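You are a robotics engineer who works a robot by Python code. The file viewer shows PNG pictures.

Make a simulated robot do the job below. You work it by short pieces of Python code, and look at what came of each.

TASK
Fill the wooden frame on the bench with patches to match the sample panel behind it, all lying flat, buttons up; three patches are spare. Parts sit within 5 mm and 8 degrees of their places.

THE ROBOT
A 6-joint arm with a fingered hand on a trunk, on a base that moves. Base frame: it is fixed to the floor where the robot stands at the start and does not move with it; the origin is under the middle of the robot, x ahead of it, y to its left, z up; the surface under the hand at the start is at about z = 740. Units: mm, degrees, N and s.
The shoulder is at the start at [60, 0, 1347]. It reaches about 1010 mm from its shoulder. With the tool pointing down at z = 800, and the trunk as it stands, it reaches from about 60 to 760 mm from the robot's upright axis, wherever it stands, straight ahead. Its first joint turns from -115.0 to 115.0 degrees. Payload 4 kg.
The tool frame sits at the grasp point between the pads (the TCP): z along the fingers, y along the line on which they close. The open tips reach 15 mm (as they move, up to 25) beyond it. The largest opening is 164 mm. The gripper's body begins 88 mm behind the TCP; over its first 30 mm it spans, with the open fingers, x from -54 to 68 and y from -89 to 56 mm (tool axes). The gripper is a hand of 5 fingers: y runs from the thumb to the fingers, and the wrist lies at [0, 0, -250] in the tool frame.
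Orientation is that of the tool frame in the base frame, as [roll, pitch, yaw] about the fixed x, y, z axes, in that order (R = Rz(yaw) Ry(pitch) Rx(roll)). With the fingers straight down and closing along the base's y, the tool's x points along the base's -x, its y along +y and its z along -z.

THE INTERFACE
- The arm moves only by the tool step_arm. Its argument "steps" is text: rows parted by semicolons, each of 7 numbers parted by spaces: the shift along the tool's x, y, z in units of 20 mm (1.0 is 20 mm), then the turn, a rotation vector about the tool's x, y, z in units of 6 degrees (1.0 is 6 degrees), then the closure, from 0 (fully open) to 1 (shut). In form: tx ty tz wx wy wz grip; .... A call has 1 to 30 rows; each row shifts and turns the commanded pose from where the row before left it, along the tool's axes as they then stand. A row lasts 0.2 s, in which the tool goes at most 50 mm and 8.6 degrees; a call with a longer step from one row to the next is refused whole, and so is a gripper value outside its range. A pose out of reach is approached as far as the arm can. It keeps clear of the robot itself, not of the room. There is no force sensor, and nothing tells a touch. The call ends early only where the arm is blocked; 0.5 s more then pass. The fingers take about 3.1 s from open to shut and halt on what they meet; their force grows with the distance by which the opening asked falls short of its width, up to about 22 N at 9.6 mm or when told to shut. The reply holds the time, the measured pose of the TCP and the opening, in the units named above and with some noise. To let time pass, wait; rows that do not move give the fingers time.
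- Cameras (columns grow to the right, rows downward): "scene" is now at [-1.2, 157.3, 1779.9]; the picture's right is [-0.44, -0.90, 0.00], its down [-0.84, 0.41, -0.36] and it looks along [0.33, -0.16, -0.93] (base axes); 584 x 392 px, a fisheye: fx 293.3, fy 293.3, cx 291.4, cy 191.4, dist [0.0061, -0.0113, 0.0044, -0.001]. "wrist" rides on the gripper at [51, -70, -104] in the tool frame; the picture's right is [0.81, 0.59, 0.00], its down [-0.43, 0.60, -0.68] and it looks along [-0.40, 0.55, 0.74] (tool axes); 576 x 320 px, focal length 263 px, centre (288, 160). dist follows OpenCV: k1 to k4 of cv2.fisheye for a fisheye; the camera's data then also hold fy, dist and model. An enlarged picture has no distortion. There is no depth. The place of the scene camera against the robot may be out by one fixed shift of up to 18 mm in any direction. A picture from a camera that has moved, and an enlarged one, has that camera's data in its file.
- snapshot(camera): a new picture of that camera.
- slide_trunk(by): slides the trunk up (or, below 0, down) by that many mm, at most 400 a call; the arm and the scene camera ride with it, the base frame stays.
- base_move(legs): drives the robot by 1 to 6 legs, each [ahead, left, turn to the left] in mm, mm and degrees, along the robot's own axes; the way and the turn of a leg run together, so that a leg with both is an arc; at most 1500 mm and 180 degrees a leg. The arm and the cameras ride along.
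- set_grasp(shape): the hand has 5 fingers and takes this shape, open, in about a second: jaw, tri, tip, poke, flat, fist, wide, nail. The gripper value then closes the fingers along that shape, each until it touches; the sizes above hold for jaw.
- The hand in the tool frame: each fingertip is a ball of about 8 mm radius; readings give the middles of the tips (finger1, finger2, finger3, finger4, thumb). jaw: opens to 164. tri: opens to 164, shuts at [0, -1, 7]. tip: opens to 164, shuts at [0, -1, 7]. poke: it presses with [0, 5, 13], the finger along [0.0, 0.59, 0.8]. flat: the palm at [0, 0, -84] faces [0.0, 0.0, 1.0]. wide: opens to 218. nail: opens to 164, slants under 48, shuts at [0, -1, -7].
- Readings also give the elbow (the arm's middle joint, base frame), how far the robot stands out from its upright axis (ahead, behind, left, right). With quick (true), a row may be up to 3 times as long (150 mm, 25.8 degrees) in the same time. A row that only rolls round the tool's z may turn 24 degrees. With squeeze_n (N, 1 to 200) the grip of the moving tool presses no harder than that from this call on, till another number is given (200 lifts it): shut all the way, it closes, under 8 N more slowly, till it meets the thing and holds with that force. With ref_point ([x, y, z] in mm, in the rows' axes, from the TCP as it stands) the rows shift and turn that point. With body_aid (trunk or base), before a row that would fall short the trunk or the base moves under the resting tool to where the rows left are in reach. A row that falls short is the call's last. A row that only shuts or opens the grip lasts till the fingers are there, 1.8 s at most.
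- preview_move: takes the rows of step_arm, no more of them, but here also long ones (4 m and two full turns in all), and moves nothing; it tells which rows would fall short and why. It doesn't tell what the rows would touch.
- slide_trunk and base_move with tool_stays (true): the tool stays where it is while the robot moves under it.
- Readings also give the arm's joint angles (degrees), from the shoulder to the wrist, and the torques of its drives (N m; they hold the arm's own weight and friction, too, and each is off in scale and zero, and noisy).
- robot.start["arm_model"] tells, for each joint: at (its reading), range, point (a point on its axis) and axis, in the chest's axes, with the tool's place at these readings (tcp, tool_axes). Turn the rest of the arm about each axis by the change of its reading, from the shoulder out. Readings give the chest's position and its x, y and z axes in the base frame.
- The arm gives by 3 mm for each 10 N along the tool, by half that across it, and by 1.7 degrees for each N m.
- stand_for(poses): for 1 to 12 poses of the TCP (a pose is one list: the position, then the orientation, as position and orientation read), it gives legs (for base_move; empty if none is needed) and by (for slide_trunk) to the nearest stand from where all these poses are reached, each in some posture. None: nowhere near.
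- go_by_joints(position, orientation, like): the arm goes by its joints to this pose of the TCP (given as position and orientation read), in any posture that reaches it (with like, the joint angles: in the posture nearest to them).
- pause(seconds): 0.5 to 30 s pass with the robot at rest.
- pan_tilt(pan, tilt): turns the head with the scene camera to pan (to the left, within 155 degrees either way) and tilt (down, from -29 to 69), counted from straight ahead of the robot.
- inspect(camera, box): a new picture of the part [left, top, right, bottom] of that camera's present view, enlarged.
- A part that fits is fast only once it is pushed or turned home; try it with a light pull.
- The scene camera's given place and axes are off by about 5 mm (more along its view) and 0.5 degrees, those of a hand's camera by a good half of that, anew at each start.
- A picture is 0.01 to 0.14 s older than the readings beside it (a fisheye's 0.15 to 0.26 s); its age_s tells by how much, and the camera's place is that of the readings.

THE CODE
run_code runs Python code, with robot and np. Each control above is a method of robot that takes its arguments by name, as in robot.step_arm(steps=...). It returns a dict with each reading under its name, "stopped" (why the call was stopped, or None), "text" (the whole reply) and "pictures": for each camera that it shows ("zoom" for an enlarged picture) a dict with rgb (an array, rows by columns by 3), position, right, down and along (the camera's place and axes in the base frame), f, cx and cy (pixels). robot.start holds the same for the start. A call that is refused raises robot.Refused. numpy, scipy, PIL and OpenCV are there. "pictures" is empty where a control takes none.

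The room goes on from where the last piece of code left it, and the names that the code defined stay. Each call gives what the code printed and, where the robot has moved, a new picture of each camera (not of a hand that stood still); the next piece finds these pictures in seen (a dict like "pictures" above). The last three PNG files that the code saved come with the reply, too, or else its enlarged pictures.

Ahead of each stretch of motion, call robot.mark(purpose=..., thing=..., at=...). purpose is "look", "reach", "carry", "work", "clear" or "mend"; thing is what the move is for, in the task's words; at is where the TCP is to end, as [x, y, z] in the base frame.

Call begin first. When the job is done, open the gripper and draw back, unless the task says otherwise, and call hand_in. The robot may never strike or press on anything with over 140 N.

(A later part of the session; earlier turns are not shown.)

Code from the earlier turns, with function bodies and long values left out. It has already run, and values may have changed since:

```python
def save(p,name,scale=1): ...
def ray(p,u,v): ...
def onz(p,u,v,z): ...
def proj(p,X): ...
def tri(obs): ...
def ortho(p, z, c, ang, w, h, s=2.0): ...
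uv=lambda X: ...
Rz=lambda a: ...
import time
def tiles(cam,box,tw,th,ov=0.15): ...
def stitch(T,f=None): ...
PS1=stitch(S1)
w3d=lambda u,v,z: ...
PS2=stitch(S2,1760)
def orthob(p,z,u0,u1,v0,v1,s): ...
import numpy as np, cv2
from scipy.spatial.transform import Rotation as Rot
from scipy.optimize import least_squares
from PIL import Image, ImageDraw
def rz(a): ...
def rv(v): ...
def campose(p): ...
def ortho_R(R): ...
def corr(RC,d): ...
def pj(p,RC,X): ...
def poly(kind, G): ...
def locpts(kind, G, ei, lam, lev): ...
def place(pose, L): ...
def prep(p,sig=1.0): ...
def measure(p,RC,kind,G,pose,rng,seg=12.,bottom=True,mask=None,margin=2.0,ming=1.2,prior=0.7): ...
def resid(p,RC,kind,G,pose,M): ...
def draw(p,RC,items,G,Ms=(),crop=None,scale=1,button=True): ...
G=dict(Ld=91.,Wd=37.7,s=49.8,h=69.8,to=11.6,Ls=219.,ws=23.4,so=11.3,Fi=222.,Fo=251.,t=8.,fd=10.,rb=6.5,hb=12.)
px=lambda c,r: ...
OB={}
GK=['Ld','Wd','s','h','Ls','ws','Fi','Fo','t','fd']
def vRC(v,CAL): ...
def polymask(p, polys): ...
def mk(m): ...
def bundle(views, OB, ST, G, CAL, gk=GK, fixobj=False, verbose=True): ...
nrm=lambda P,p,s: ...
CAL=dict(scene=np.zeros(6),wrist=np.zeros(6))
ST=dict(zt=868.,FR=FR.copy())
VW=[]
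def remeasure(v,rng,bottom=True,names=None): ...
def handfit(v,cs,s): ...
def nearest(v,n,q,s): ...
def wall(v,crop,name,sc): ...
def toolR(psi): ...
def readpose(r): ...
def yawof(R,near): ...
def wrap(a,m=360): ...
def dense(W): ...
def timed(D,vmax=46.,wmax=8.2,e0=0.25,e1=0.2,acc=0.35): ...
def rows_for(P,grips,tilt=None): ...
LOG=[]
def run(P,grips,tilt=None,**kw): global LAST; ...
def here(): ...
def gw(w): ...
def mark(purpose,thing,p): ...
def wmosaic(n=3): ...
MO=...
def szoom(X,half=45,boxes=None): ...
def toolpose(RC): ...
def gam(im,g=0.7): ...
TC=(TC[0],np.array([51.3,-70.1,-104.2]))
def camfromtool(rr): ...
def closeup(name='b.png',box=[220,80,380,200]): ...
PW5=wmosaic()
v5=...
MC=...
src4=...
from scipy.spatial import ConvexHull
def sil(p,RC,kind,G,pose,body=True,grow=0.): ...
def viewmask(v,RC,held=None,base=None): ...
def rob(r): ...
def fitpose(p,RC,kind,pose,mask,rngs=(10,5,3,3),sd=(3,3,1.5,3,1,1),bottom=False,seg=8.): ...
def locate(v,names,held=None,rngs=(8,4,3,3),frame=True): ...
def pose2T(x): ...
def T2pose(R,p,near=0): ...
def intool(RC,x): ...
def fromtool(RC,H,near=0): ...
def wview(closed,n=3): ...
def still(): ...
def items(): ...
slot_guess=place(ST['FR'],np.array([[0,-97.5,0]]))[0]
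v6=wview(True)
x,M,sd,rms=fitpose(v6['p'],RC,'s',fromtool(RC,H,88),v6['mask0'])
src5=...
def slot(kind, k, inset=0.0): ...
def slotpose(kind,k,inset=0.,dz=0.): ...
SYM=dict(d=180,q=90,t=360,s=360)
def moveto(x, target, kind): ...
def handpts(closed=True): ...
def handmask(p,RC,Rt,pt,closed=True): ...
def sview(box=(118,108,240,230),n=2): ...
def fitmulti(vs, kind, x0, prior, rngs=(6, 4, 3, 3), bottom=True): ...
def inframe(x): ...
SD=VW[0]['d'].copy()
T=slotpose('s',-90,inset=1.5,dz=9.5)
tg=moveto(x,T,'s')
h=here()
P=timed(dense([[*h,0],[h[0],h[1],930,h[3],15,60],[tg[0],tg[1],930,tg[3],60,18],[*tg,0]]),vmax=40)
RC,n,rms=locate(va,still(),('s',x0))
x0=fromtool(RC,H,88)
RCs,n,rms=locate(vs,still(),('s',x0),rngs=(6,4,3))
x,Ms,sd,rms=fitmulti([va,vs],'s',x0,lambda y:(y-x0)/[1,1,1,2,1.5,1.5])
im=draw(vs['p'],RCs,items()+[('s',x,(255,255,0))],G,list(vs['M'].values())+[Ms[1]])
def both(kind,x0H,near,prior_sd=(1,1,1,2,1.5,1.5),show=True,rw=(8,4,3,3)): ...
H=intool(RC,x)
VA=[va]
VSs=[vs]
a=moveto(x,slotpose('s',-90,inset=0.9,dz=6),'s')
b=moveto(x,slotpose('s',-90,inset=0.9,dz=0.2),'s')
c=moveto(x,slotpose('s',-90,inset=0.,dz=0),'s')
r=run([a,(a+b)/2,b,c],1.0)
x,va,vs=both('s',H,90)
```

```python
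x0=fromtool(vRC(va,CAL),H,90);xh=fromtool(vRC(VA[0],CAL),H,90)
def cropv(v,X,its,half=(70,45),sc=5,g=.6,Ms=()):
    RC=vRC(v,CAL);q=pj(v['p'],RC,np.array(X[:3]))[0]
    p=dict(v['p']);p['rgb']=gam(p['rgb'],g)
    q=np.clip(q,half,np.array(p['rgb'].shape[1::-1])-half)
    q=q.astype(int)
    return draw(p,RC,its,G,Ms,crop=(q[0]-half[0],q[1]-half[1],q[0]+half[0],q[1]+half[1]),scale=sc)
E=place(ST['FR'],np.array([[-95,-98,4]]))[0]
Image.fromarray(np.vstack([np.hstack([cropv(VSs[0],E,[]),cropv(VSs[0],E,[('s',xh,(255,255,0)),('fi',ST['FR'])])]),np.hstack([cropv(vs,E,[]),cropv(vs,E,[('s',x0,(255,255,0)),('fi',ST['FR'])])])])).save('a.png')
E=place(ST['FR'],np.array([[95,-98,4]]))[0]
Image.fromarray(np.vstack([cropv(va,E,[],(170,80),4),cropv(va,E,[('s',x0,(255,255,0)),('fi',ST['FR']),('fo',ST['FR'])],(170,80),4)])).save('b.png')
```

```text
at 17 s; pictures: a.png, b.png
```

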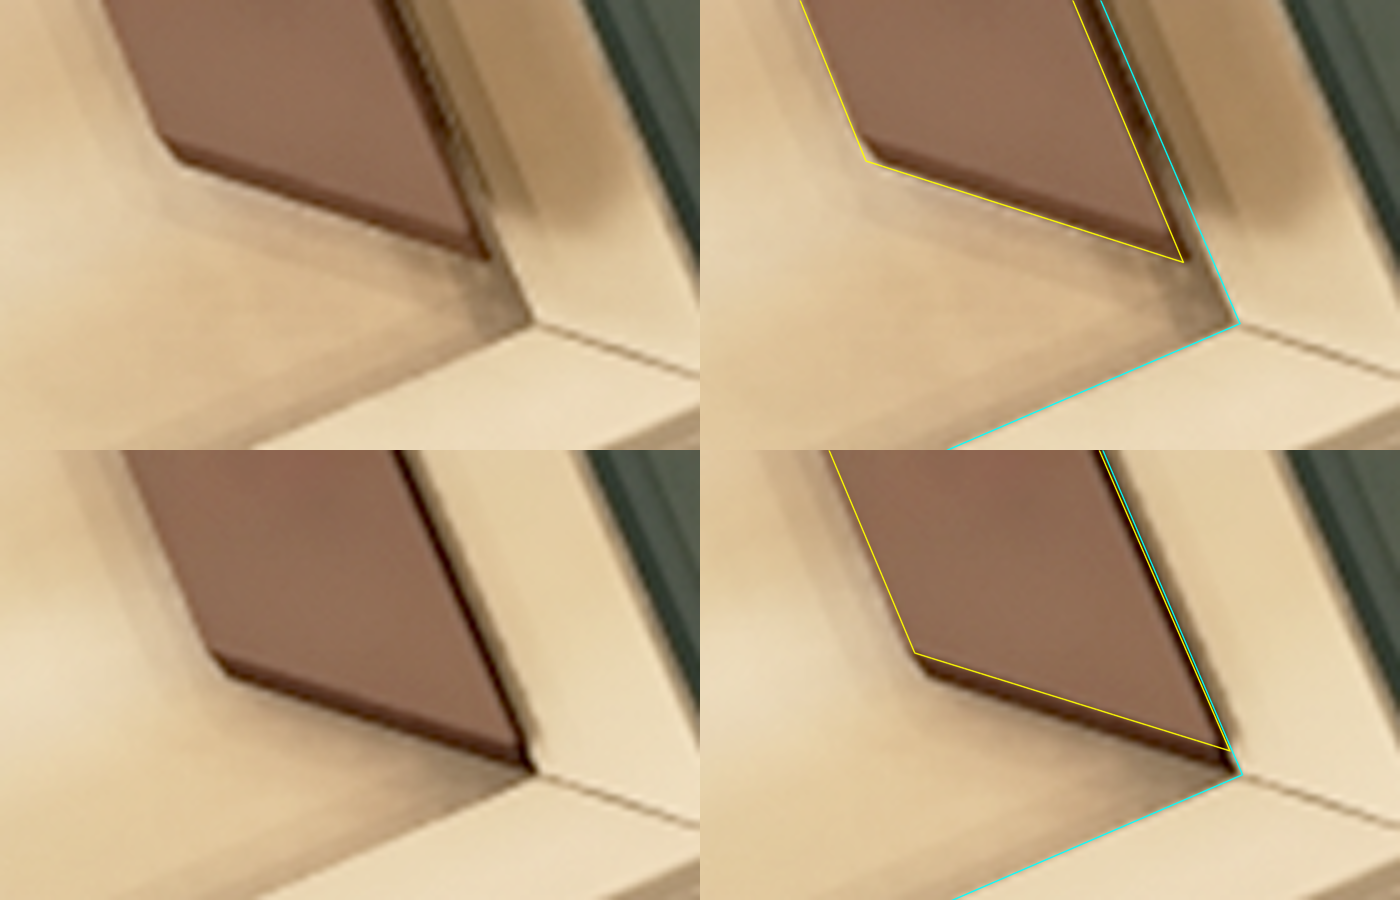

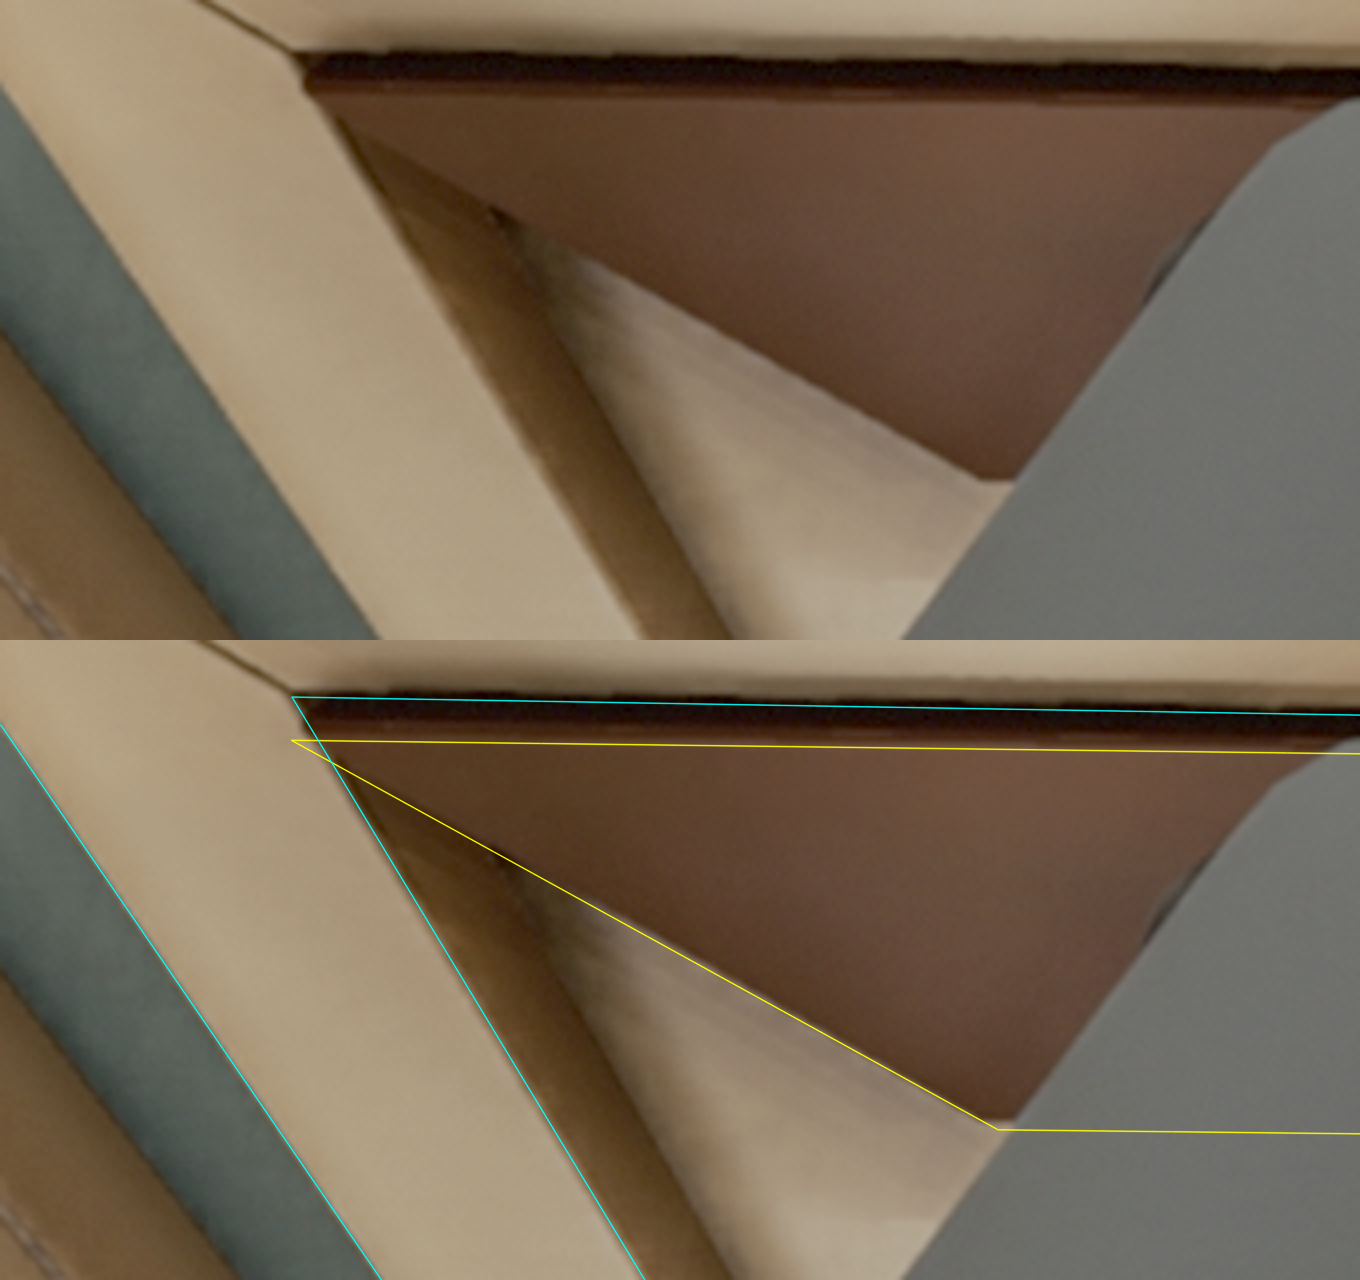

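```python
def rayb(v,q):
    R,c=vRC(v,CAL);p=v['p'];d=R@np.array([(q[0]-p['cx'])/p['f'],(q[1]-p['cy'])/p['f'],1]);return c,d/np.linalg.norm(d)
def hitz(v,q,z):
    c,d=rayb(v,q);return c+d*(z-c[2])/d[2]
v=VW[1];p=v['p'];R,c=vRC(v,CAL)
ip=np.array([(56,253),(432,111),(596,437),(296,568)])/0.7
op=np.array([(-1,1,0),(1,1,0),(1,-1,0),(-1,-1,0)])*G['Fo']/2
K=np.array([[p['f'],0,p['cx']],[0,p['f'],p['cy']],[0,0,1]])
ok,rv_,tv=cv2.solvePnP(op.astype(float),ip,K,None,flags=cv2.SOLVEPNP_IPPE)
PAN=(R@(cv2.Rodrigues(rv_)[0]@op.T+tv)).T+c;print(PAN.round(1))
print('block foot',[hitz(v,np.array(q)/.7,862).round() for q in [(338,598),(607,486)]])
print('pillar',[hitz(VW[0],np.array(q)+[1000,200],862).round() for q in [(860,230),(835,205),(920,210),(808,207)]])
print('cone',[hitz(VW[0],np.array([537,160])+[1000,200],z).round() for z in (740,800,850)],[hitz(VW[0],np.array([265,260])+[1000,200],z).round() for z in (740,800,850)])
print(tri([(PS2,1243,380),(PS1,688/.7,113/.7)]))
p=va['p']
MC=[MC[0][:],MO[3],nrm([(1205,-5),(1205,75),(1170,150),(1190,200),(1175,260),(1135,420),(1100,560),(1078,680),(1250,690),(1250,-5)],p,1),nrm([(295,490),(305,455),(335,440),(340,500)],p,1)]
m=polymask(p,MC);im=gam(p['rgb']);im[m>0]=im[m>0]*[1,.5,.5];Image.fromarray(im).save('a.png')
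```

```text
[[ 998.7  732.5 1101.5]
 [1013.9  484.2 1099.1]
 [ 879.4  478.   889.9]
 [ 864.1  726.3  892.4]]
block foot [array([847., 712., 862.]), array([853., 489., 862.])]
pillar [array([1002.,  -27.,  862.]), array([1028.,  -23.,  862.]), array([1001.,  -67.,  862.]), array([1033.,   -7.,  862.])]
cone [array([1290.,   79.,  740.]), array([1218.,  102.,  800.]), array([1157.,  120.,  850.])] [array([1285.,  286.,  740.]), array([1213.,  295.,  800.]), array([1153.,  302.,  850.])]
(array([1202.18693214, -128.02674423,  889.86651385]), [1.5, 1.5])
at 17 s; pictures: a.png
```

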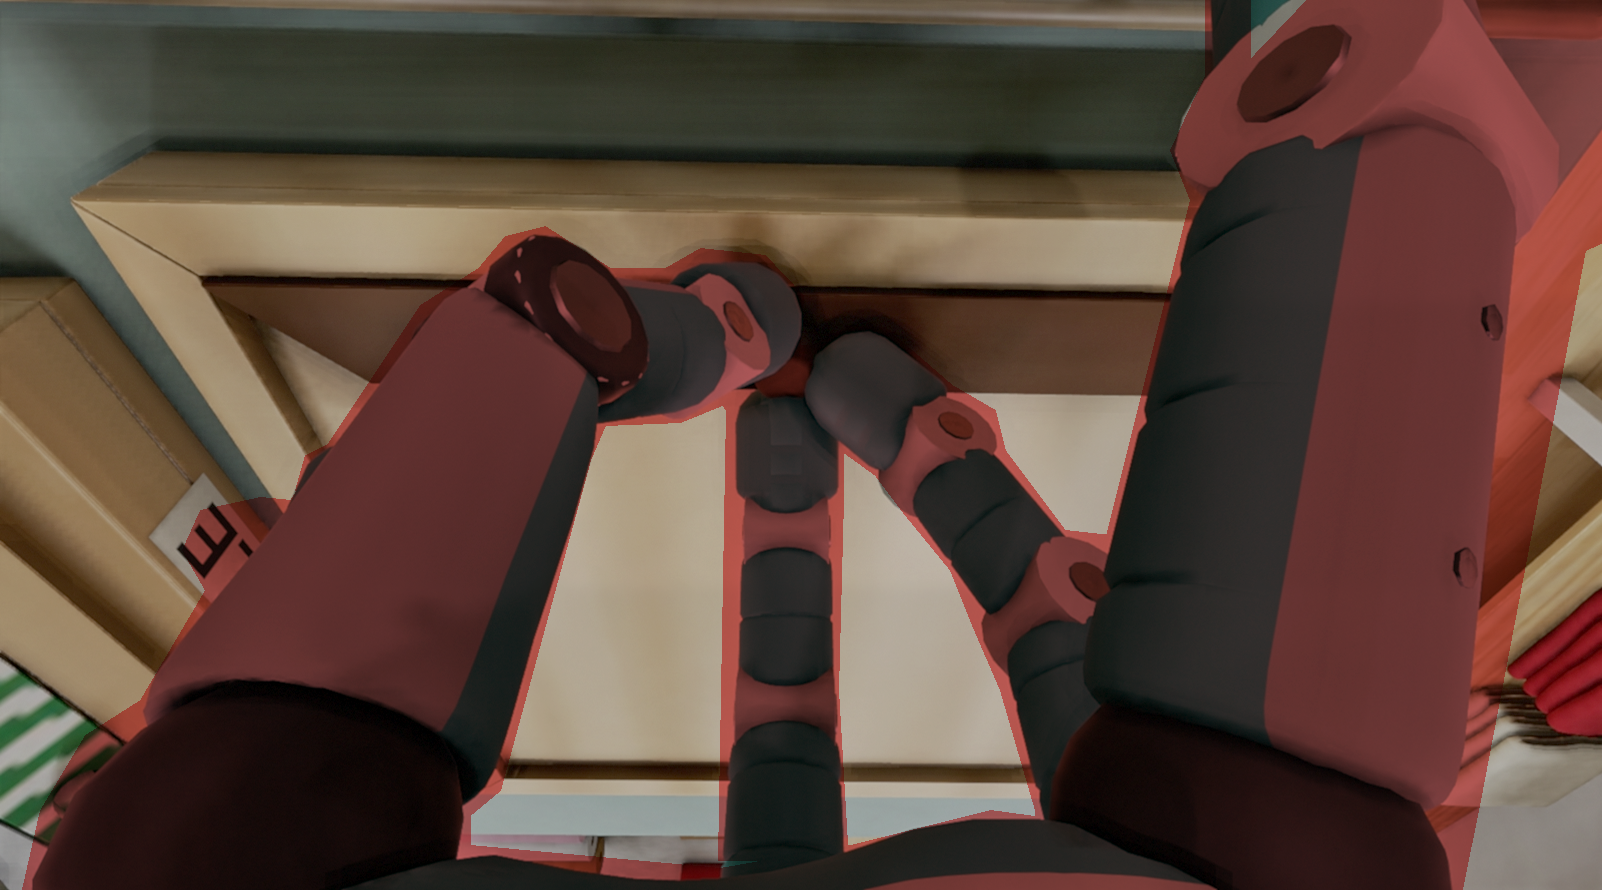

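```python
src6='''
pc=PAN.mean(0);pa=(PAN[0]+PAN[3]-PAN[1]-PAN[2]);pa/=np.linalg.norm(pa);pb=(PAN[0]+PAN[1]-PAN[2]-PAN[3]);pb/=np.linalg.norm(pb);pn=np.cross(pb,pa);pn*=np.sign(pn[2])
def sdf(X):
    Y=X-pc
    def box(D): return np.linalg.norm(np.maximum(D,0),axis=1)+np.minimum(D.max(1),0)
    d1=box(np.column_stack([abs(Y@pa)-125,abs(Y@pb)-125,Y@pn-11,X[:,0]-1050]))
    d2=box(np.column_stack([846-X[:,0],X[:,0]-1050,485-X[:,1],X[:,1]-718,X[:,2]-897]))
    d3=box(np.column_stack([998-X[:,0],X[:,1]+5]))
    return np.minimum(np.minimum(d1,d2),d3)
HP=np.vstack([handpts(True),handpts(False)[:63]])
def handclear(q):
    X=np.asarray(q[:3])+HP[:,:3]@toolR(q[3]).T;return float((sdf(X)-HP[:,3]).min())
def segd(B,c,az,r0,r1):
    e=rz(az)[:2,0];D=B-c;t=np.clip(D@e,r0,r1);return np.linalg.norm(D-t[:,None]*e,axis=1)
def fingerclear(c,psi,B,ract,ridle):
    if not len(B): return 99.,99.
    return min(segd(B,c,psi-a,*ract).min() for a in(-90,54,126)),min(segd(B,c,psi-a,*ridle).min() for a in(-18,198))
def j7(q): return 90+np.degrees(np.arctan2(q[1]-264,q[0]-247))-q[3]
_pv=dict(f=PW5['f'],cx=PW5['cx'],cy=PW5['cy']);_mv=cv2.dilate(polymask(PW5,MC),np.ones((9,9),np.uint8));_vc={}
def visib(kind,rel):
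    # rel: patch yaw minus tool yaw ; spread of the in-hand fit from the hand camera
    key=(kind,int(round(wrap(rel,SYM[kind]))))
    if key in _vc: return _vc[key]
    Rt=toolR(0);Rc,cc=corr(TC,CAL['wrist']);RC=(Rt@Rc,Rt@cc+[0,0,16]);P=poly(kind,G)@rz(key[1])[:2,:2].T;I=np.eye(3)*0.05
    for e in range(len(P)):
        a,b=P[e],P[(e+1)%len(P)];L=np.linalg.norm(b-a);n=np.array([b[1]-a[1],a[0]-b[0]])/L
        X=a+np.arange(3,L-2,2.)[:,None]/L*(b-a);q=np.round(pj(_pv,RC,np.column_stack([X,np.zeros(len(X))]))).astype(int)
        for x,qq in zip(X,q):
            if 8<qq[0]<_mv.shape[1]-8 and 8<qq[1]<_mv.shape[0]-8 and not _mv[qq[1],qq[0]]:
                j=np.array([n[0],n[1],(x[0]*n[1]-x[1]*n[0])/np.abs(P).max()]);I+=np.outer(j,j)
    _vc[key]=float(np.sqrt(np.trace(np.linalg.inv(I))));return _vc[key]
SLOTS=[('s',0,'green'),('s',180,'green'),('s',90,'brown'),('s',-90,'brown'),('q',45,'pink'),('q',-135,'pink'),('q',-45,'blue'),('q',135,'blue'),
 ('t',0,'tri'),('t',90,'tri'),('t',180,'tri'),('t',-90,'tri'),('d',22.5,'teal'),('d',-157.5,'teal'),('d',-22.5,'yellow'),('d',157.5,'yellow'),('d',-67.5,'red'),('d',112.5,'red'),('d',-112.5,'purple'),('d',67.5,'purple')]
def options(n,sl,tray,placed):
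    kind,k,_=sl;o=OB[n]['pose'];T=slotpose(kind,k);out=[]
    Bt=np.array([OB[m]['pose'][:2] for m in tray if m!=n]);Bp=np.array(placed).reshape(-1,2)
    d0=wrap(T[3]-o[3],SYM[kind]);ds=[d for d in (d0,d0+SYM[kind],d0-SYM[kind]) if abs(d)<=185]
    for pp in np.arange(-90,300,4.):
        qp=[T[0],T[1],T[2]+16,pp]
        if abs(j7(qp))>160: continue
        a,i=fingerclear(T[:2],pp,Bp,(14,23),(90,112))
        if a<17 or i<20: continue
        hc=handclear(qp)
        if hc<15: continue
        for d in ds:
            qk=[o[0],o[1],o[2]+16,pp-d]
            if abs(j7(qk))>160: continue
            a2,i2=fingerclear(o[:2],qk[3],Bt,(14,28),(108,119));_,i3=fingerclear(o[:2],qk[3],Bp,(14,28),(100,125))
            if a2<19 or i3<25: continue
            hk=handclear(qk)
            if hk<15: continue
            vi=visib(kind,T[3]-pp)
            c=min(vi,3)*1.2+0.25*max(0,22-a)+0.1*max(0,27-i)+0.1*max(0,23-a2)+0.04*max(0,18-i2)+0.03*max(0,30-min(hc,hk))+0.003*abs(d)+0.01*max(0,abs(d)-70)
            out.append(dict(n=n,sl=sl,pk=qk[3],pp=pp,c=c,info=[round(float(z),1) for z in (a,i,hc,a2,i2,hk,vi)]))
    return out
def plan(psi,tray,placed,left,beam=12):
    st=[(0.,psi,tuple(tray),tuple(placed),tuple(left),())];cache={}
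    while st[0][4]:
        new={}
        for c0,ps,tr,pl,lf,seq in st:
            kind=[k for k in 'sqtd' if any(s[0]==k for s in lf)][0]
            for sl in lf:
                if sl[0]!=kind: continue
                for n in tr:
                    if OB[n]['kind']!=kind or not n.startswith(sl[2]): continue
                    key=(n,sl,lf,tr)
                    if key not in cache: cache[key]=options(n,sl,tr,pl)
                    if not cache[key]: continue
                    f=lambda o:o['c']+0.003*abs(o['pk']-ps)+0.01*max(0,abs(o['pk']-ps)-70)
                    o=min(cache[key],key=f)
                    e=(c0+f(o),o['pp'],tuple(m for m in tr if m!=n),pl+(tuple(slotpose(*sl[:2])[:2]),),tuple(s for s in lf if s!=sl),seq+(o,))
                    kk=(e[2],e[4],round(e[1]/30))
                    if kk not in new or new[kk][0]>e[0]: new[kk]=e
        st=sorted(new.values(),key=lambda e:e[0])[:beam]
    return st[0]
'''
open('tk6.py','w').write(src6);exec(src6)
t0=time.time()
for k in 'dqts': print(k,[round(visib(k,a),1) for a in range(0,SYM[k],15)])
tray=[n for n in OB if n!='brown2']
best=plan(217.5,tray,[tuple(slotpose('s',-90)[:2])],[s for s in SLOTS if s[:2]!=('s',-90)],beam=14)
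print(best[0],time.time()-t0)
for o in best[5]: print(o['n'],o['sl'],round(o['pk']),round(o['pp']),round(o['c'],2),o['info'])
```

```text
d [0.5, 0.5, 0.6, 0.9, 0.9, 0.6, 0.9, 0.8, 1.3, 0.9, 0.9, 1.0]
q [0.5, 0.6, 0.7, 0.6, 0.5, 0.5]
t [1.0, 3.4, 3.2, 2.6, 4.8, 0.7, 0.6, 1.3, 1.4, 1.3, 1.3, 1.2, 1.1, 1.1, 0.8, 0.8, 1.3, 1.4, 1.3, 1.3, 0.6, 0.6, 1.1, 1.1]
s [4.5, 0.8, 0.5, 0.5, 0.6, 4.5, 4.5, 0.6, 0.5, 1.0, 0.8, 0.7, 4.5, 0.7, 0.4, 0.5, 0.6, 4.5, 4.5, 0.6, 0.5, 0.9, 0.9, 0.5]
Traceback (most recent call last):
  File "code27", line 82, in <module>
    best=plan(217.5,tray,[tuple(slotpose('s',-90)[:2])],[s for s in SLOTS if s[:2]!=('s',-90)],beam=14)
IndexError: list index out of range
at 17 s; pictures: none, as the robot has not moved
```

```python
allb={s:slotpose(*s[:2])[:2] for s in SLOTS}
for sl in SLOTS:
    T=slotpose(*sl[:2]);order='sqtd'
    Bp=np.array([b for s,b in allb.items() if s!=sl and order.index(s[0])<=order.index(sl[0])])
    res=[]
    for pp in np.arange(-90,300,2.):
        qp=[T[0],T[1],T[2]+16,pp]
        if abs(j7(qp))>160: continue
        a,i=fingerclear(T[:2],pp,Bp,(14,23),(90,112));hc=handclear(qp)
        res.append((min(a-17,i-20,hc-15),pp,a,i,hc))
    ok=[int(r[1]) for r in res if r[0]>=0]
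    print(sl,np.round(max(res),1),len(ok),ok[::4])
for n in tray:
    o=OB[n]['pose'];Bt=np.array([OB[m]['pose'][:2] for m in tray if m!=n]);Bp=np.array(list(allb.values()))
    ok=[]
    for pk in np.arange(-90,300,4.):
        qk=[o[0],o[1],o[2]+16,pk]
        if abs(j7(qk))>160: continue
        a2,i2=fingerclear(o[:2],qk[3],Bt,(14,28),(108,119));_,i3=fingerclear(o[:2],qk[3],Bp,(14,28),(100,125))
        if a2>=19 and i3>=25 and handclear(qk)>=15: ok.append(int(pk))
    print(n,o.round(1),len(ok))
```

```text
('s', 0, 'green') [  7.1  90.  123.6  63.9  22.1] 33 [58, 66, 74, 82, 90, 98, 106, 114, 122]
('s', 180, 'green') [ 99.2  90.  116.2 126.5 202.7] 160 [-26, -18, -10, -2, 6, 14, 22, 30, 38, 46, 54, 62, 70, 78, 86, 94, 102, 110, 118, 126, 134, 142, 150, 158, 166, 174, 182, 190, 198, 206, 214, 222, 230, 238, 246, 254, 262, 270, 278, 286]
('s', 90, 'brown') [ 65.8 102.  117.7  85.8 103.8] 160 [-26, -18, -10, -2, 6, 14, 22, 30, 38, 46, 54, 62, 70, 78, 86, 94, 102, 110, 118, 126, 134, 142, 150, 158, 166, 174, 182, 190, 198, 206, 214, 222, 230, 238, 246, 254, 262, 270, 278, 286]
('s', -90, 'brown') [ 68.6 158.  116.6  90.9  83.6] 160 [-42, -34, -26, -18, -10, -2, 6, 14, 22, 30, 38, 46, 54, 62, 70, 78, 86, 94, 102, 110, 118, 126, 134, 142, 150, 158, 166, 174, 182, 190, 198, 206, 214, 222, 230, 238, 246, 254, 262, 270]
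('q', 45, 'pink') [32.9 82.  49.9 54.3 51.9] 46 [34, 42, 50, 58, 66, 74, 82, 90, 98, 122, 266, 274]
('q', -135, 'pink') [ 32.9 224.   49.9  53.9  98.2] 122 [-34, -26, -2, 6, 14, 22, 30, 38, 46, 54, 62, 86, 94, 114, 122, 130, 138, 146, 154, 174, 182, 190, 214, 222, 230, 238, 246, 254, 262, 270, 278]
('q', -45, 'blue') [32.9 98.  49.9 53.9 51.7] 49 [56, 64, 88, 96, 104, 112, 120, 128, 136, 144, 152, 268, 276]
('q', 135, 'blue') [ 32.9 278.   49.9  53.9 149.3] 106 [-8, 0, 20, 28, 36, 44, 52, 60, 68, 88, 96, 120, 128, 136, 144, 152, 160, 168, 176, 184, 208, 236, 244, 268, 276, 284, 292]
('t', 0, 'tri') [-1.7 90.  15.3 29.5 46. ] 0 []
('t', 90, 'tri') [  6.7  80.   23.7  29.6 104.4] 30 [42, 80, 88, 96, 258, 266, 274, 282]
('t', 180, 'tri') [  6.7 170.   23.7  29.6 110.5] 32 [-12, -4, 4, 12, 132, 170, 178, 186]
('t', -90, 'tri') [  6.7 260.   23.7  29.6  85.9] 30 [78, 86, 94, 102, 222, 260, 268, 276]
('d', 22.5, 'teal') [  0.6 284.   17.6  29.9  35.7] 1 [284]
('d', -157.5, 'teal') [  3.3 112.   20.3  39.  142.4] 10 [104, 112, 120]
('d', -22.5, 'yellow') [  3.4 248.   20.4  38.6  23. ] 7 [244, 252]
('d', 157.5, 'yellow') [  3.4  68.   20.4  38.6 142.5] 10 [58, 66, 74]
('d', -67.5, 'red') [ -0.4 254.   16.6  23.1  57.6] 0 []
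('d', 112.5, 'red') [ 3.3 22.  20.3 39.  70.2] 10 [14, 22, 30]
('d', -112.5, 'purple') [  3.4 158.   20.4  38.6  71.8] 10 [148, 156, 164]
('d', 67.5, 'purple') [ -0.3 286.   16.7  22.7  57.8] 0 []
teal1 [948.1 393.8 873.9   1.9] 26
purple1 [948.2 338.8 873.9   4.2] 78
orange [948.1 283.7 873.9  -3. ] 80
red1 [947.9 228.5 873.9  -0.8] 80
purple2 [948.1 118.6 873.9   3. ] 72
teal2 [948.1  63.4 873.9  -4. ] 52
red2 [843.7 173.4 873.9  -4. ] 80
greend [843.7 118.5 873.9  -2. ] 80
yellow2 [843.9  63.5 873.9   0.1] 80
yellow1 [628.5 315.8 873.9   6.4] 80
pink1 [866.7 379.2 873.9   3.1] 46
grey [857.9 318.8 873.9  -0.1] 80
blue1 [857.9 248.6 873.9   3.6] 80
pink2 [752.7 143.6 873.9   3. ] 80
blue2 [744.7  62.7 873.9 -29.4] 80
triA [784.7 313.1 873.9 -96.2] 80
triB [682.2  83.5 873.9 180. ] 80
triC [612.1 183.6 873.9 180. ] 80
triD [603.   83.5 873.9   0. ] 79
green1 [682.5 399.7 873.9  90. ] 34
brown1 [682.8 357.9 873.9 -89.9] 41
green2 [683.  273.9 873.9 -90. ] 80
at 17 s; pictures: none, as the robot has not moved
```

```python
src6=src6.replace("if a<17 or i<20: continue","if a<15 or i<20: continue").replace("np.arange(-90,300,4.)","np.arange(-90,300,3.)").replace("0.25*max(0,22-a)","0.2*max(0,22-a)+0.5*max(0,19-a)")
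open('tk6.py','w').write(src6);exec(src6)
t0=time.time()
best=plan(217.5,tray,[tuple(slotpose('s',-90)[:2])],[s for s in SLOTS if s[:2]!=('s',-90)],beam=40)
print(best[0],time.time()-t0)
for o in best[5]: print(o['n'],o['sl'],round(o['pk']),round(o['pp']),round(o['c'],2),o['info'])
```

```text
29.155563860486136 71.64787554740906
green1 ('s', 180, 'green') 231 141 1.02 [128.9, 37.6, 175.4, 32.3, 22.6, 57.7, 0.5]
brown1 ('s', 90, 'brown') 150 150 0.56 [116.8, 117.5, 63.4, 44.1, 46.4, 150.5, 0.5]
green2 ('s', 0, 'green') 159 69 1.37 [118.2, 29.8, 18.2, 49.5, 59.7, 210.7, 0.5]
blue2 ('q', 135, 'blue') 81 111 0.66 [52.1, 49.8, 160.0, 38.6, 36.4, 204.6, 0.5]
pink2 ('q', -135, 'pink') 120 117 0.6 [51.0, 27.1, 158.7, 65.4, 65.7, 211.5, 0.5]
pink1 ('q', 45, 'pink') 117 114 0.58 [58.6, 30.6, 48.6, 50.3, 30.5, 41.9, 0.5]
blue1 ('q', -45, 'blue') 112 108 0.6 [48.8, 66.3, 49.3, 48.9, 19.3, 146.9, 0.5]
triD ('t', 180, 'tri') 159 159 0.95 [24.8, 31.3, 122.6, 57.7, 68.2, 293.2, 0.8]
triC ('t', -90, 'tri') 183 93 1.66 [21.9, 36.3, 106.9, 99.5, 79.7, 304.3, 1.0]
triB ('t', 0, 'tri') 90 90 3.92 [15.3, 29.5, 46.0, 139.2, 120.3, 268.1, 0.6]
triA ('t', 90, 'tri') 78 84 1.3 [22.7, 35.3, 105.9, 47.9, 122.6, 79.6, 1.1]
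teal1 ('d', -157.5, 'teal') 141 162 1.28 [21.5, 27.0, 90.8, 37.6, 62.4, 24.7, 0.8]
red1 ('d', -67.5, 'red') 163 96 0.78 [24.5, 30.4, 89.1, 30.1, 54.1, 153.9, 0.5]
yellow2 ('d', 157.5, 'yellow') 100 78 0.89 [23.7, 27.3, 145.1, 39.7, 53.4, 106.7, 0.7]
red2 ('d', 112.5, 'red') 90 27 1.23 [22.2, 31.2, 77.0, 44.8, 58.1, 174.9, 0.9]
teal2 ('d', 22.5, 'teal') 33 60 2.26 [19.1, 22.7, 61.8, 35.3, 73.6, 29.8, 1.0]
purple2 ('d', -112.5, 'purple') 91 156 1.6 [20.0, 35.5, 75.0, 76.3, 66.2, 68.9, 0.8]
yellow1 ('d', -22.5, 'yellow') 98 249 2.86 [20.1, 40.2, 24.5, 205.4, 249.6, 216.5, 0.9]
purple1 ('d', 67.5, 'purple') 222 285 3.99 [17.0, 20.7, 59.5, 38.9, 66.6, 79.4, 1.0]
at 17 s; pictures: none, as the robot has not moved
```

```python
src6=src6.replace("            out.append(dict(n=n","            c+=0.05*overframe(qk)\n            out.append(dict(n=n")+'''
def overframe(q):
    m=0
    for a in (-18,198):
        for r_ in (100,119):
            X=np.array(q[:2])+rz(q[3]-a)[:2,0]*r_;m=max(m,G['Fo']/2+14-np.abs(X-ST['FR'][:2]).max())
    return min(m,25)
'''
open('tk6.py','w').write(src6);exec(src6)
src7='''
ZC=936.;WO=24.
def pathcheck(P,kind=None,H=None):
    P=np.vstack([here(),P]);Q=np.vstack([a+np.linspace(0,1,4)[1:,None]*(b-a) for a,b in zip(P[:-1],P[1:])])
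    hc=min(handclear(q) for q in Q);pcx=99
    if kind:
        L=poly(kind,G);L=np.vstack([L[i]+np.linspace(0,1,6)[:,None]*(L[(i+1)%len(L)]-L[i]) for i in range(len(L))]);L=np.column_stack([L,np.full(len(L),-4.)])@H[0].T+H[1]
        pcx=min(sdf(q[:3]+L@toolR(q[3]).T).min() for q in Q)
    jm=max(abs(j7(q)) for q in Q)
    return round(hc,1),round(float(pcx),1),round(jm)
def arc(tg,up0,up1,kind=None,H=None,vmax=44.,e1=0.12,zc=None):
    h=here();zc=zc or ZC;best=None
    for du in (0,25,50,80,110):
        for f in ((0.5,) if du==0 else (0.5,0.35,0.65)):
            W=[[*h,0],[h[0],h[1],zc,h[3],zc-h[2]-up0,70]]
            if du:
                m=h+(tg-h)*f;W.append([m[0]-du,m[1],zc,m[3],120])
            W+=[[tg[0],tg[1],zc,tg[3],70,zc-tg[2]-up1],[*tg,0]]
            P=timed(dense(W),vmax=vmax,e0=0.22,e1=e1,acc=0.3);c=pathcheck(P,kind,H)
            lim=min(15,handclear(h)-1,handclear(tg)-1)
            if c[0]>=lim and c[1]>=15 and c[2]<168: print('path ok',c,'bow',du);return P
    raise RuntimeError('no clear path %s'%(c,))
NAME=dict(s='strip',q='square',t='triangle',d='diamond')
def thing(n): return ('white' if n.startswith('tri') else n.rstrip('12'))+' '+NAME[OB[n]['kind']]+' patch'
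def release_go(o,wrel=WO):
    # let go of the placed patch, rise, and come down round the next button
    b=OB[o['n']]['pose'];tg=np.array([b[0],b[1],b[2]+HZ,o['pk']])-np.r_[OFFT,0];tg[:2]-=(toolR(o['pk'])@HXY)[:2]
    P=arc(tg,14,16);h=here()
    mark('clear',thing(CUR['n']),h);run([h],gw(wrel))
    mark('reach',thing(o['n']),tg);g=np.full(len(P),gw(WO));g[:3]=gw(wrel)
    return run(P,g)
def wviewo():
    v=wview(False);v['mask0']|=polymask(v['p'],MC[:2]);return v
def checkpick(o,show=True):
    global OFFT
    n=o['n'];v=wviewo();RC,k,rms=locate(v,still(),rngs=(10,5,3,3));Rt,pt=toolpose(RC)
    x,M,sd,r2=fitpose(v['p'],RC,OB[n]['kind'],OB[n]['pose'],v['mask'],rngs=(4,3),sd=(1,1,.05,1,.05,.05))
    H=intool(RC,x);off=pt-here()[:3]
    print('located',v['d'].round(2),k,round(rms,2),'true-cmd',off.round(2),'| patch moved',(x[:4]-OB[n]['pose']).round(2),len(M),'| in tool',H[1].round(2))
    if show: Image.fromarray(gam(draw(v['p'],RC,items(),G,list(v['M'].values()),scale=.75))).save('a.png')
    o.update(v=v,H=H,x=x,off=off);return v
def checkplaced(show=True,upd=True,name='c.png'):
    vs=sview();RCs=vRC(vs,CAL);h=here();vs['mask0']=handmask(vs['p'],RCs,toolR(h[3]),h[:3],False)
    pl=[n for n in OB if OB[n].get('placed')]
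    RCs,k,rms=locate(vs,[n for n in still() if n not in pl],rngs=(10,6,4,3));print('scene',vs['d'].round(2),k,round(rms,2))
    Ms=[]
    for n in pl:
        o=OB[n];x,M,sd,r2=fitpose(vs['p'],RCs,o['kind'],o['pose'],vs['mask'],rngs=(2.5,2.5),sd=(.6,.6,.02,.7,.02,.02));Ms.append(M)
        e=inframe(x[:4])-inframe(slotpose(*o['sl'][:2]));e[3]=wrap(e[3],SYM[o['kind']]);o['xs']=x[:4]
        print('  ',n,o['sl'][1],'off slot',e[[0,1,3]].round(2),'vs kept',(x[:4]-o['pose'])[[0,1,3]].round(2),len(M),round(r2,2))
    if show:
        Image.fromarray(topview(vs)).save(name)
    return vs
def topview(v,s=4.,half=130,z=None,c=(0,0),lines=False):
    F=ST['FR'];n=int(2*half*s);jj,ii=np.meshgrid(np.arange(n),np.arange(n))
    L=np.stack([c[0]+half-(ii+.5)/s,c[1]+half-(jj+.5)/s,np.full(ii.shape,ST['proud'] if z is None else z)],-1).reshape(-1,3)
    q=pj(v['p'],vRC(v,CAL),place(F,L)).reshape(n,n,2).astype(np.float32)
    im=cv2.remap(v['p']['rgb'],q[...,0],q[...,1],cv2.INTER_CUBIC)
    if lines:
        for o in OB.values():
            if o.get('placed'):
                x=inframe(o['pose']);P=poly(o['kind'],G)@rz(x[3])[:2,:2].T+x[:2]
                cv2.polylines(im,[np.round((np.column_stack([c[1]+half-P[:,1],c[0]+half-P[:,0]])*s-.5)*16).astype(np.int32)],True,(0,255,255),1,cv2.LINE_AA,4)
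    return im
_measure=measure if '_measure' not in globals() else _measure
def measure(p,RC,kind,G,pose,rng,**kw):
    M=_measure(p,RC,kind,G,pose,rng,**kw)
    if kind=='fi' and len(M):
        hid=[int(round(o['sl'][1]/90))%4 for o in OB.values() if o['kind']=='s' and (o.get('placed') or o.get('seated'))]
        if p.get('early'): hid=[]
        M=M[~np.isin(M[:,0].astype(int),hid)]
    return M
'''
open('tk7.py','w').write(src7);exec(src7)
for w in VW+[v5,v6]: w['p']['early']=True
import copy
TR={n:dict(kind=o['kind'],pose=o['pose'].copy()) for n,o in OB.items()}
HZ=16.;HXY=np.array([-0.3,0.1,0]);OFFT=np.array([0.3,0.5,0.6])
x0=fromtool(vRC(va,CAL),H,90)
CUR=dict(n='brown2',sl=('s',-90,'brown'))
print('true-cmd at frame',toolpose(vRC(va,CAL))[1]-here()[:3])
OB['brown2'].update(held=False,placed=True,sl=CUR['sl'],pose=slotpose('s',-90))
opts=sorted(options('green1',('s',180,'green'),tray,[tuple(slotpose('s',-90)[:2])]),key=lambda o:o['c']+0.003*abs(o['pk']-217))
for o in opts[:3]: print(o)
o=opts[0]
release_go(o);print(LAST['fingertips'])
checkpick(o);vs=checkplaced()
```

```text
true-cmd at frame [0.48093024 0.50591475 1.00362796]
{'n': 'green1', 'sl': ('s', 180, 'green'), 'pk': np.float64(146.88269569430122), 'pp': np.float64(57.0), 'c': np.float64(1.0416781982816579), 'info': [118.2, 173.3, 193.8, 24.1, 28.2, 127.2, 0.5]}
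{'n': 'green1', 'sl': ('s', 180, 'green'), 'pk': np.float64(209.88269569430122), 'pp': np.float64(120.0), 'c': np.float64(1.231018013016181), 'info': [121.8, 76.0, 194.0, 22.3, 18.8, 66.9, 0.6]}
{'n': 'green1', 'sl': ('s', 180, 'green'), 'pk': np.float64(149.88269569430122), 'pp': np.float64(60.0), 'c': np.float64(1.0592810255768947), 'info': [117.7, 169.5, 194.0, 22.7, 22.8, 126.9, 0.5]}
path ok (32.9, 99.0, 101) bow 0
t 18.2 rows 1 cmd [693.02 486.89 898.95 217.53] meas-cmd [-0.6   0.19  1.05] [-0.22 -0.04 -0.13] w 24.7  
t 21.3 rows 13 cmd [681.91 399.31 889.34 146.88] meas-cmd [-0.56  1.26  1.26] [ 0.08 -0.05  0.12] w 24.7  
[[111.1, -35.8, -9.3], [11.8, 16.0, 5.9], [-12.5, 15.8, 5.6], [-111.8, -36.3, -9.5], [0.0, -19.1, 5.8]]
located [-1.7   0.57  2.53 -0.06  0.04  0.03] 89 0.43 true-cmd [ 2.12  0.55 -0.13] | patch moved [-0.11 -0.01 -0.01  0.05] 24 | in tool [ 1.28 -1.05 15.28]
scene [-3.53 -0.83  1.26  0.02  0.01  0.22] 128 0.15
   brown2 -90 off slot [ 0.99  0.1  -0.21] vs kept [ 0.99  0.11 -0.21] 56 1.17
at 21 s; pictures: scene, wrist, a.png, c.png
```

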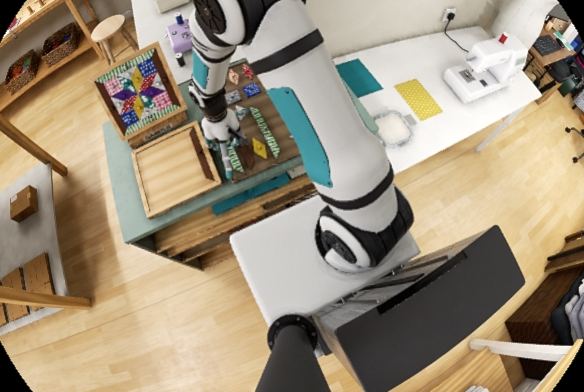

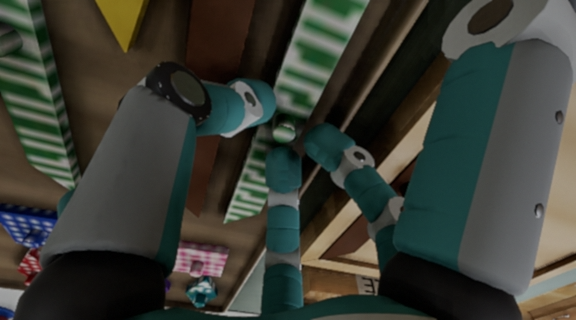

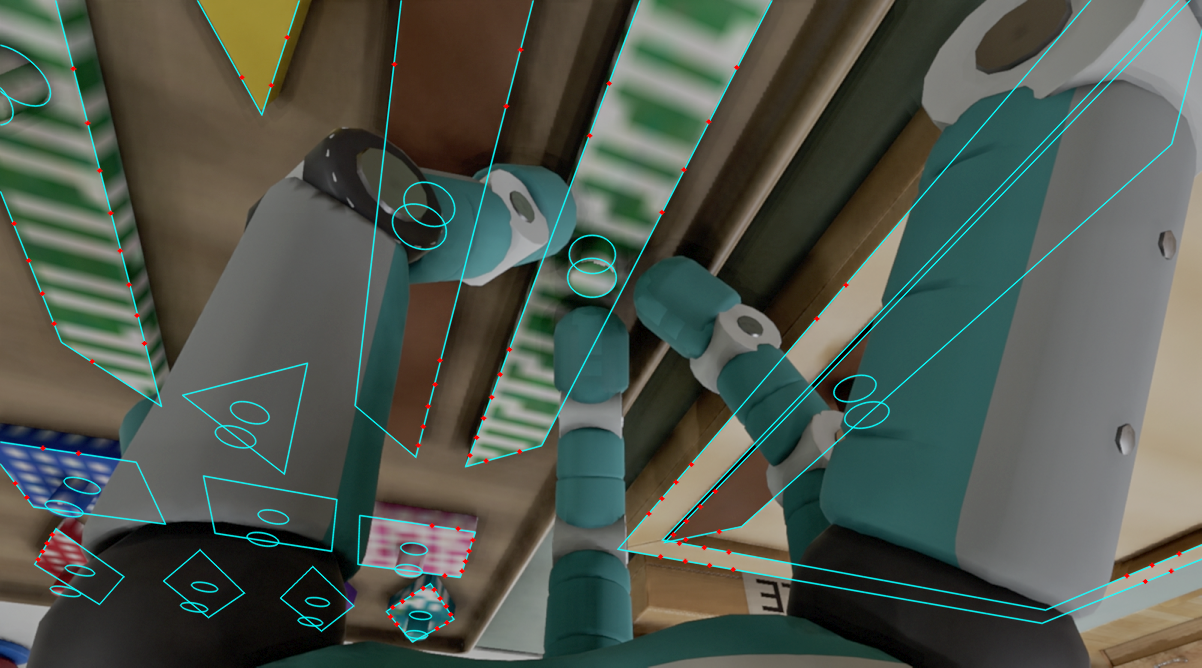

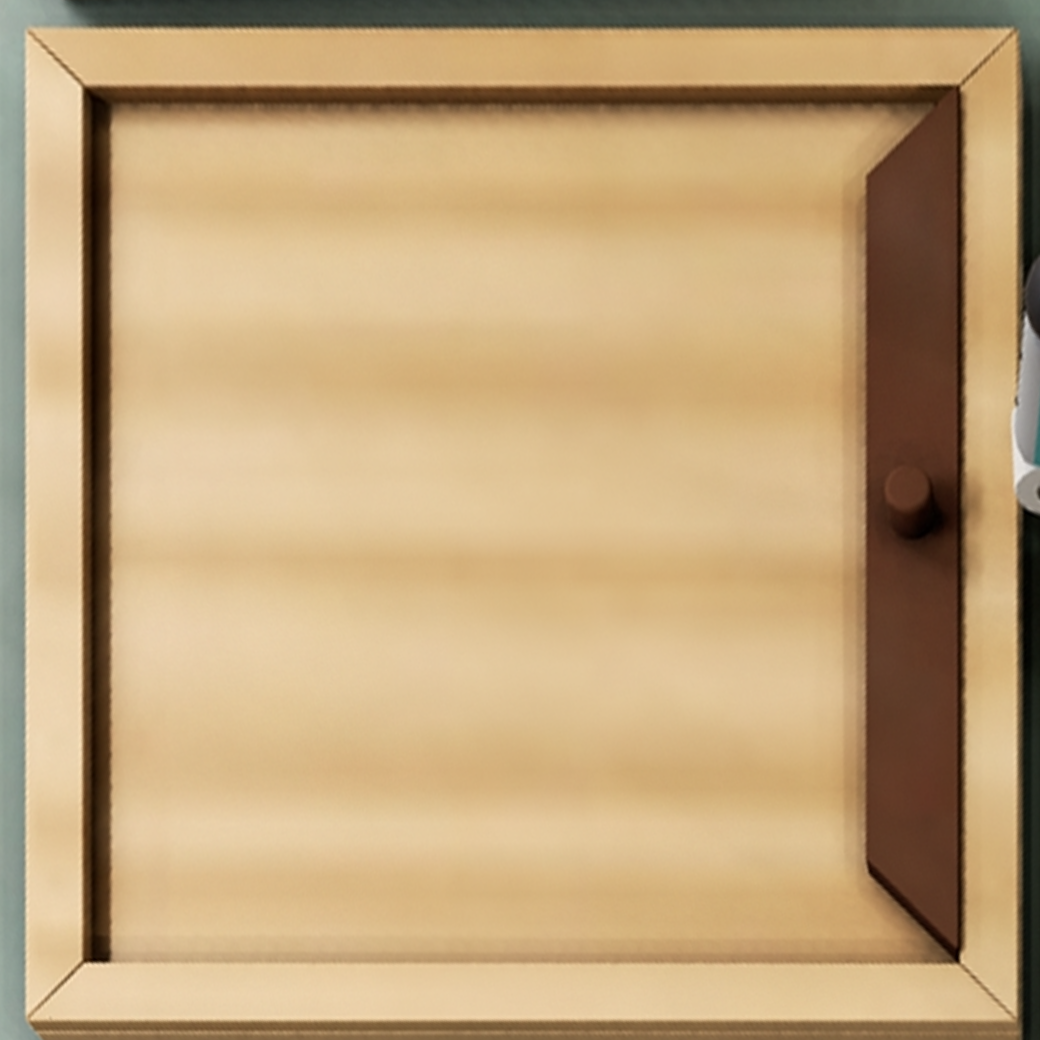

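```python
def camfromcmd(h):
    R=toolR(h[3]);return R@TC[0],np.array(h[:3])+R@TC[1]
def rebase(w,RC0,ds):
    RC=vRC(w,CAL);w['RC0']=RC0;R0,c0=corr(RC0,CAL['wrist'])
    w['d']=np.r_[R0.T@(RC[1]-c0),Rot.from_matrix(ortho_R(R0.T@RC[0])).as_rotvec(degrees=True)];w['ds']=np.array(ds,float)
VW[4]['cmd']=LOG[0]['cmd'];VW[5]['cmd']=LOG[1]['cmd'];v5['cmd']=LOG[3]['cmd']
hcam=[corr(TC,CAL['wrist'])][0];GP=hcam[0].T@(np.array([-0.3,0.1,16.])-hcam[1]);print('grasp point in camera',GP)
BV=VW+[v5,v6,va,o['v']]
for w in BV[4:]: rebase(w,camfromcmd(w['cmd']),[.4,.4,.4,.06,.06,.06])
for w in BV[2:4]: w['ds']=np.array([1.2,1.2,1.2,.1,.1,.1])
for w in BV[6:]: w['names']=[n for n in TR if n!='brown2']
def rebundle(n=2):
    for k in range(n):
        for w in BV:
            RC=vRC(w,CAL);m=mk(w['mask']);close=w['cam']=='wrist'
            w['M']={n:measure(w['p'],RC,TR[n]['kind'],G,TR[n]['pose'],3,bottom=True,mask=m) for n in (w.get('names') or TR)}
            for kk in ('fi','fo'): w['M'][kk]=measure(w['p'],RC,kk,G,ST['FR'],3,bottom=False,mask=m,seg=15)
        s=bundle(BV,TR,ST,G,CAL,gk=[g for g in GK if g!='fd'])
    for w in BV: print(w['d'].round(2))
F0=ST['FR'].copy();G0=dict(G)
rebundle(3)
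```

```text
grasp point in camera [ -2.82885217 -19.74718221 144.41228245]
cost 153.3 3123 {'Ld': 90.58, 'Wd': 37.44, 's': 49.14, 'h': 69.14, 'Ls': 216.5, 'ws': 23.16, 'Fi': 219.47, 'Fo': 248.33, 't': 7.39} zt 873.46 +-2.34 [691.49 585.54 881.56   0.32]
{'scene': array([ 2.04, -5.52,  7.44, -0.23, -0.17, -0.17]), 'wrist': array([ 2.16,  2.42,  3.97, -0.21,  0.1 ,  0.05])} [0.47 1.59 1.76 0.03 0.07 0.07]
cost 152.6 3124 {'Ld': 90.57, 'Wd': 37.45, 's': 49.13, 'h': 69.13, 'Ls': 216.47, 'ws': 23.16, 'Fi': 219.45, 'Fo': 248.3, 't': 7.39} zt 873.48 +-2.34 [691.5  585.53 881.58   0.32]
{'scene': array([ 2.01, -5.57,  7.49, -0.23, -0.17, -0.17]), 'wrist': array([ 2.15,  2.43,  3.98, -0.21,  0.1 ,  0.05])} [0.46 1.59 1.76 0.03 0.07 0.07]
cost 152.4 3126 {'Ld': 90.56, 'Wd': 37.45, 's': 49.13, 'h': 69.13, 'Ls': 216.47, 'ws': 23.16, 'Fi': 219.45, 'Fo': 248.3, 't': 7.38} zt 873.47 +-2.34 [691.49 585.52 881.57   0.32]
{'scene': array([ 1.99, -5.54,  7.51, -0.23, -0.17, -0.17]), 'wrist': array([ 2.16,  2.43,  3.98, -0.21,  0.1 ,  0.05])} [0.46 1.59 1.76 0.03 0.07 0.07]
[-2.18 -0.75  1.11  0.02  0.01  0.2 ]
[ 2.21  0.67 -1.03 -0.04 -0.02 -0.21]
[-0.55 -0.48  0.35 -0.02 -0.1  -0.15]
[-0.31 -0.14 -0.31  0.   -0.07 -0.07]
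[0.15 0.21 0.06 0.01 0.01 0.05]
[ 0.03  0.2  -0.2   0.    0.01  0.04]
[-0.11  0.08 -0.1   0.    0.01  0.05]
[ 0.2  -0.09 -0.    0.02  0.02  0.02]
[-0.11 -0.08 -0.02  0.03 -0.04  0.  ]
[ 0.02 -0.16  0.34 -0.08  0.05 -0.08]
at 21 s; pictures: none, as the robot has not moved
```

```python
def sync():
    for n in OB:
        if not OB[n].get('placed') and not OB[n].get('held'): OB[n]['pose']=TR[n]['pose'].copy()
    G['to']=G['h']/2*np.tan(np.radians(22.5));G['so']=G['ws']/2
sync();OB['brown2']['pose']=slotpose('s',-90)
hc_=corr(TC,CAL['wrist']);gp=hc_[1]+hc_[0]@(GP*0.998);print('grasp point in tool',gp)
HXY=np.r_[gp[:2],0];HZ=gp[2];OFFT=np.zeros(3);SD=VW[0]['d'].copy()
def wview(closed,n=3):
    p=wmosaic(n)
    return dict(p=p,cam='wrist',RC0=camfromcmd(here()),d=np.zeros(6),ds=np.array([.6,.6,.6,.1,.1,.1]),mask0=polymask(p,MC if closed else MO),cmd=here())
RC=vRC(o['v'],CAL);H=intool(RC,OB['green1']['pose']);print(H[1],H[1]-gp)
z=closeup()
```

```text
grasp point in tool [-0.74055352  0.99926151 16.1048689 ]
[ 0.8008073  -0.0605524  15.62241419] [ 1.54136081 -1.05981391 -0.4824547 ]
at 21 s; pictures: b.png
```

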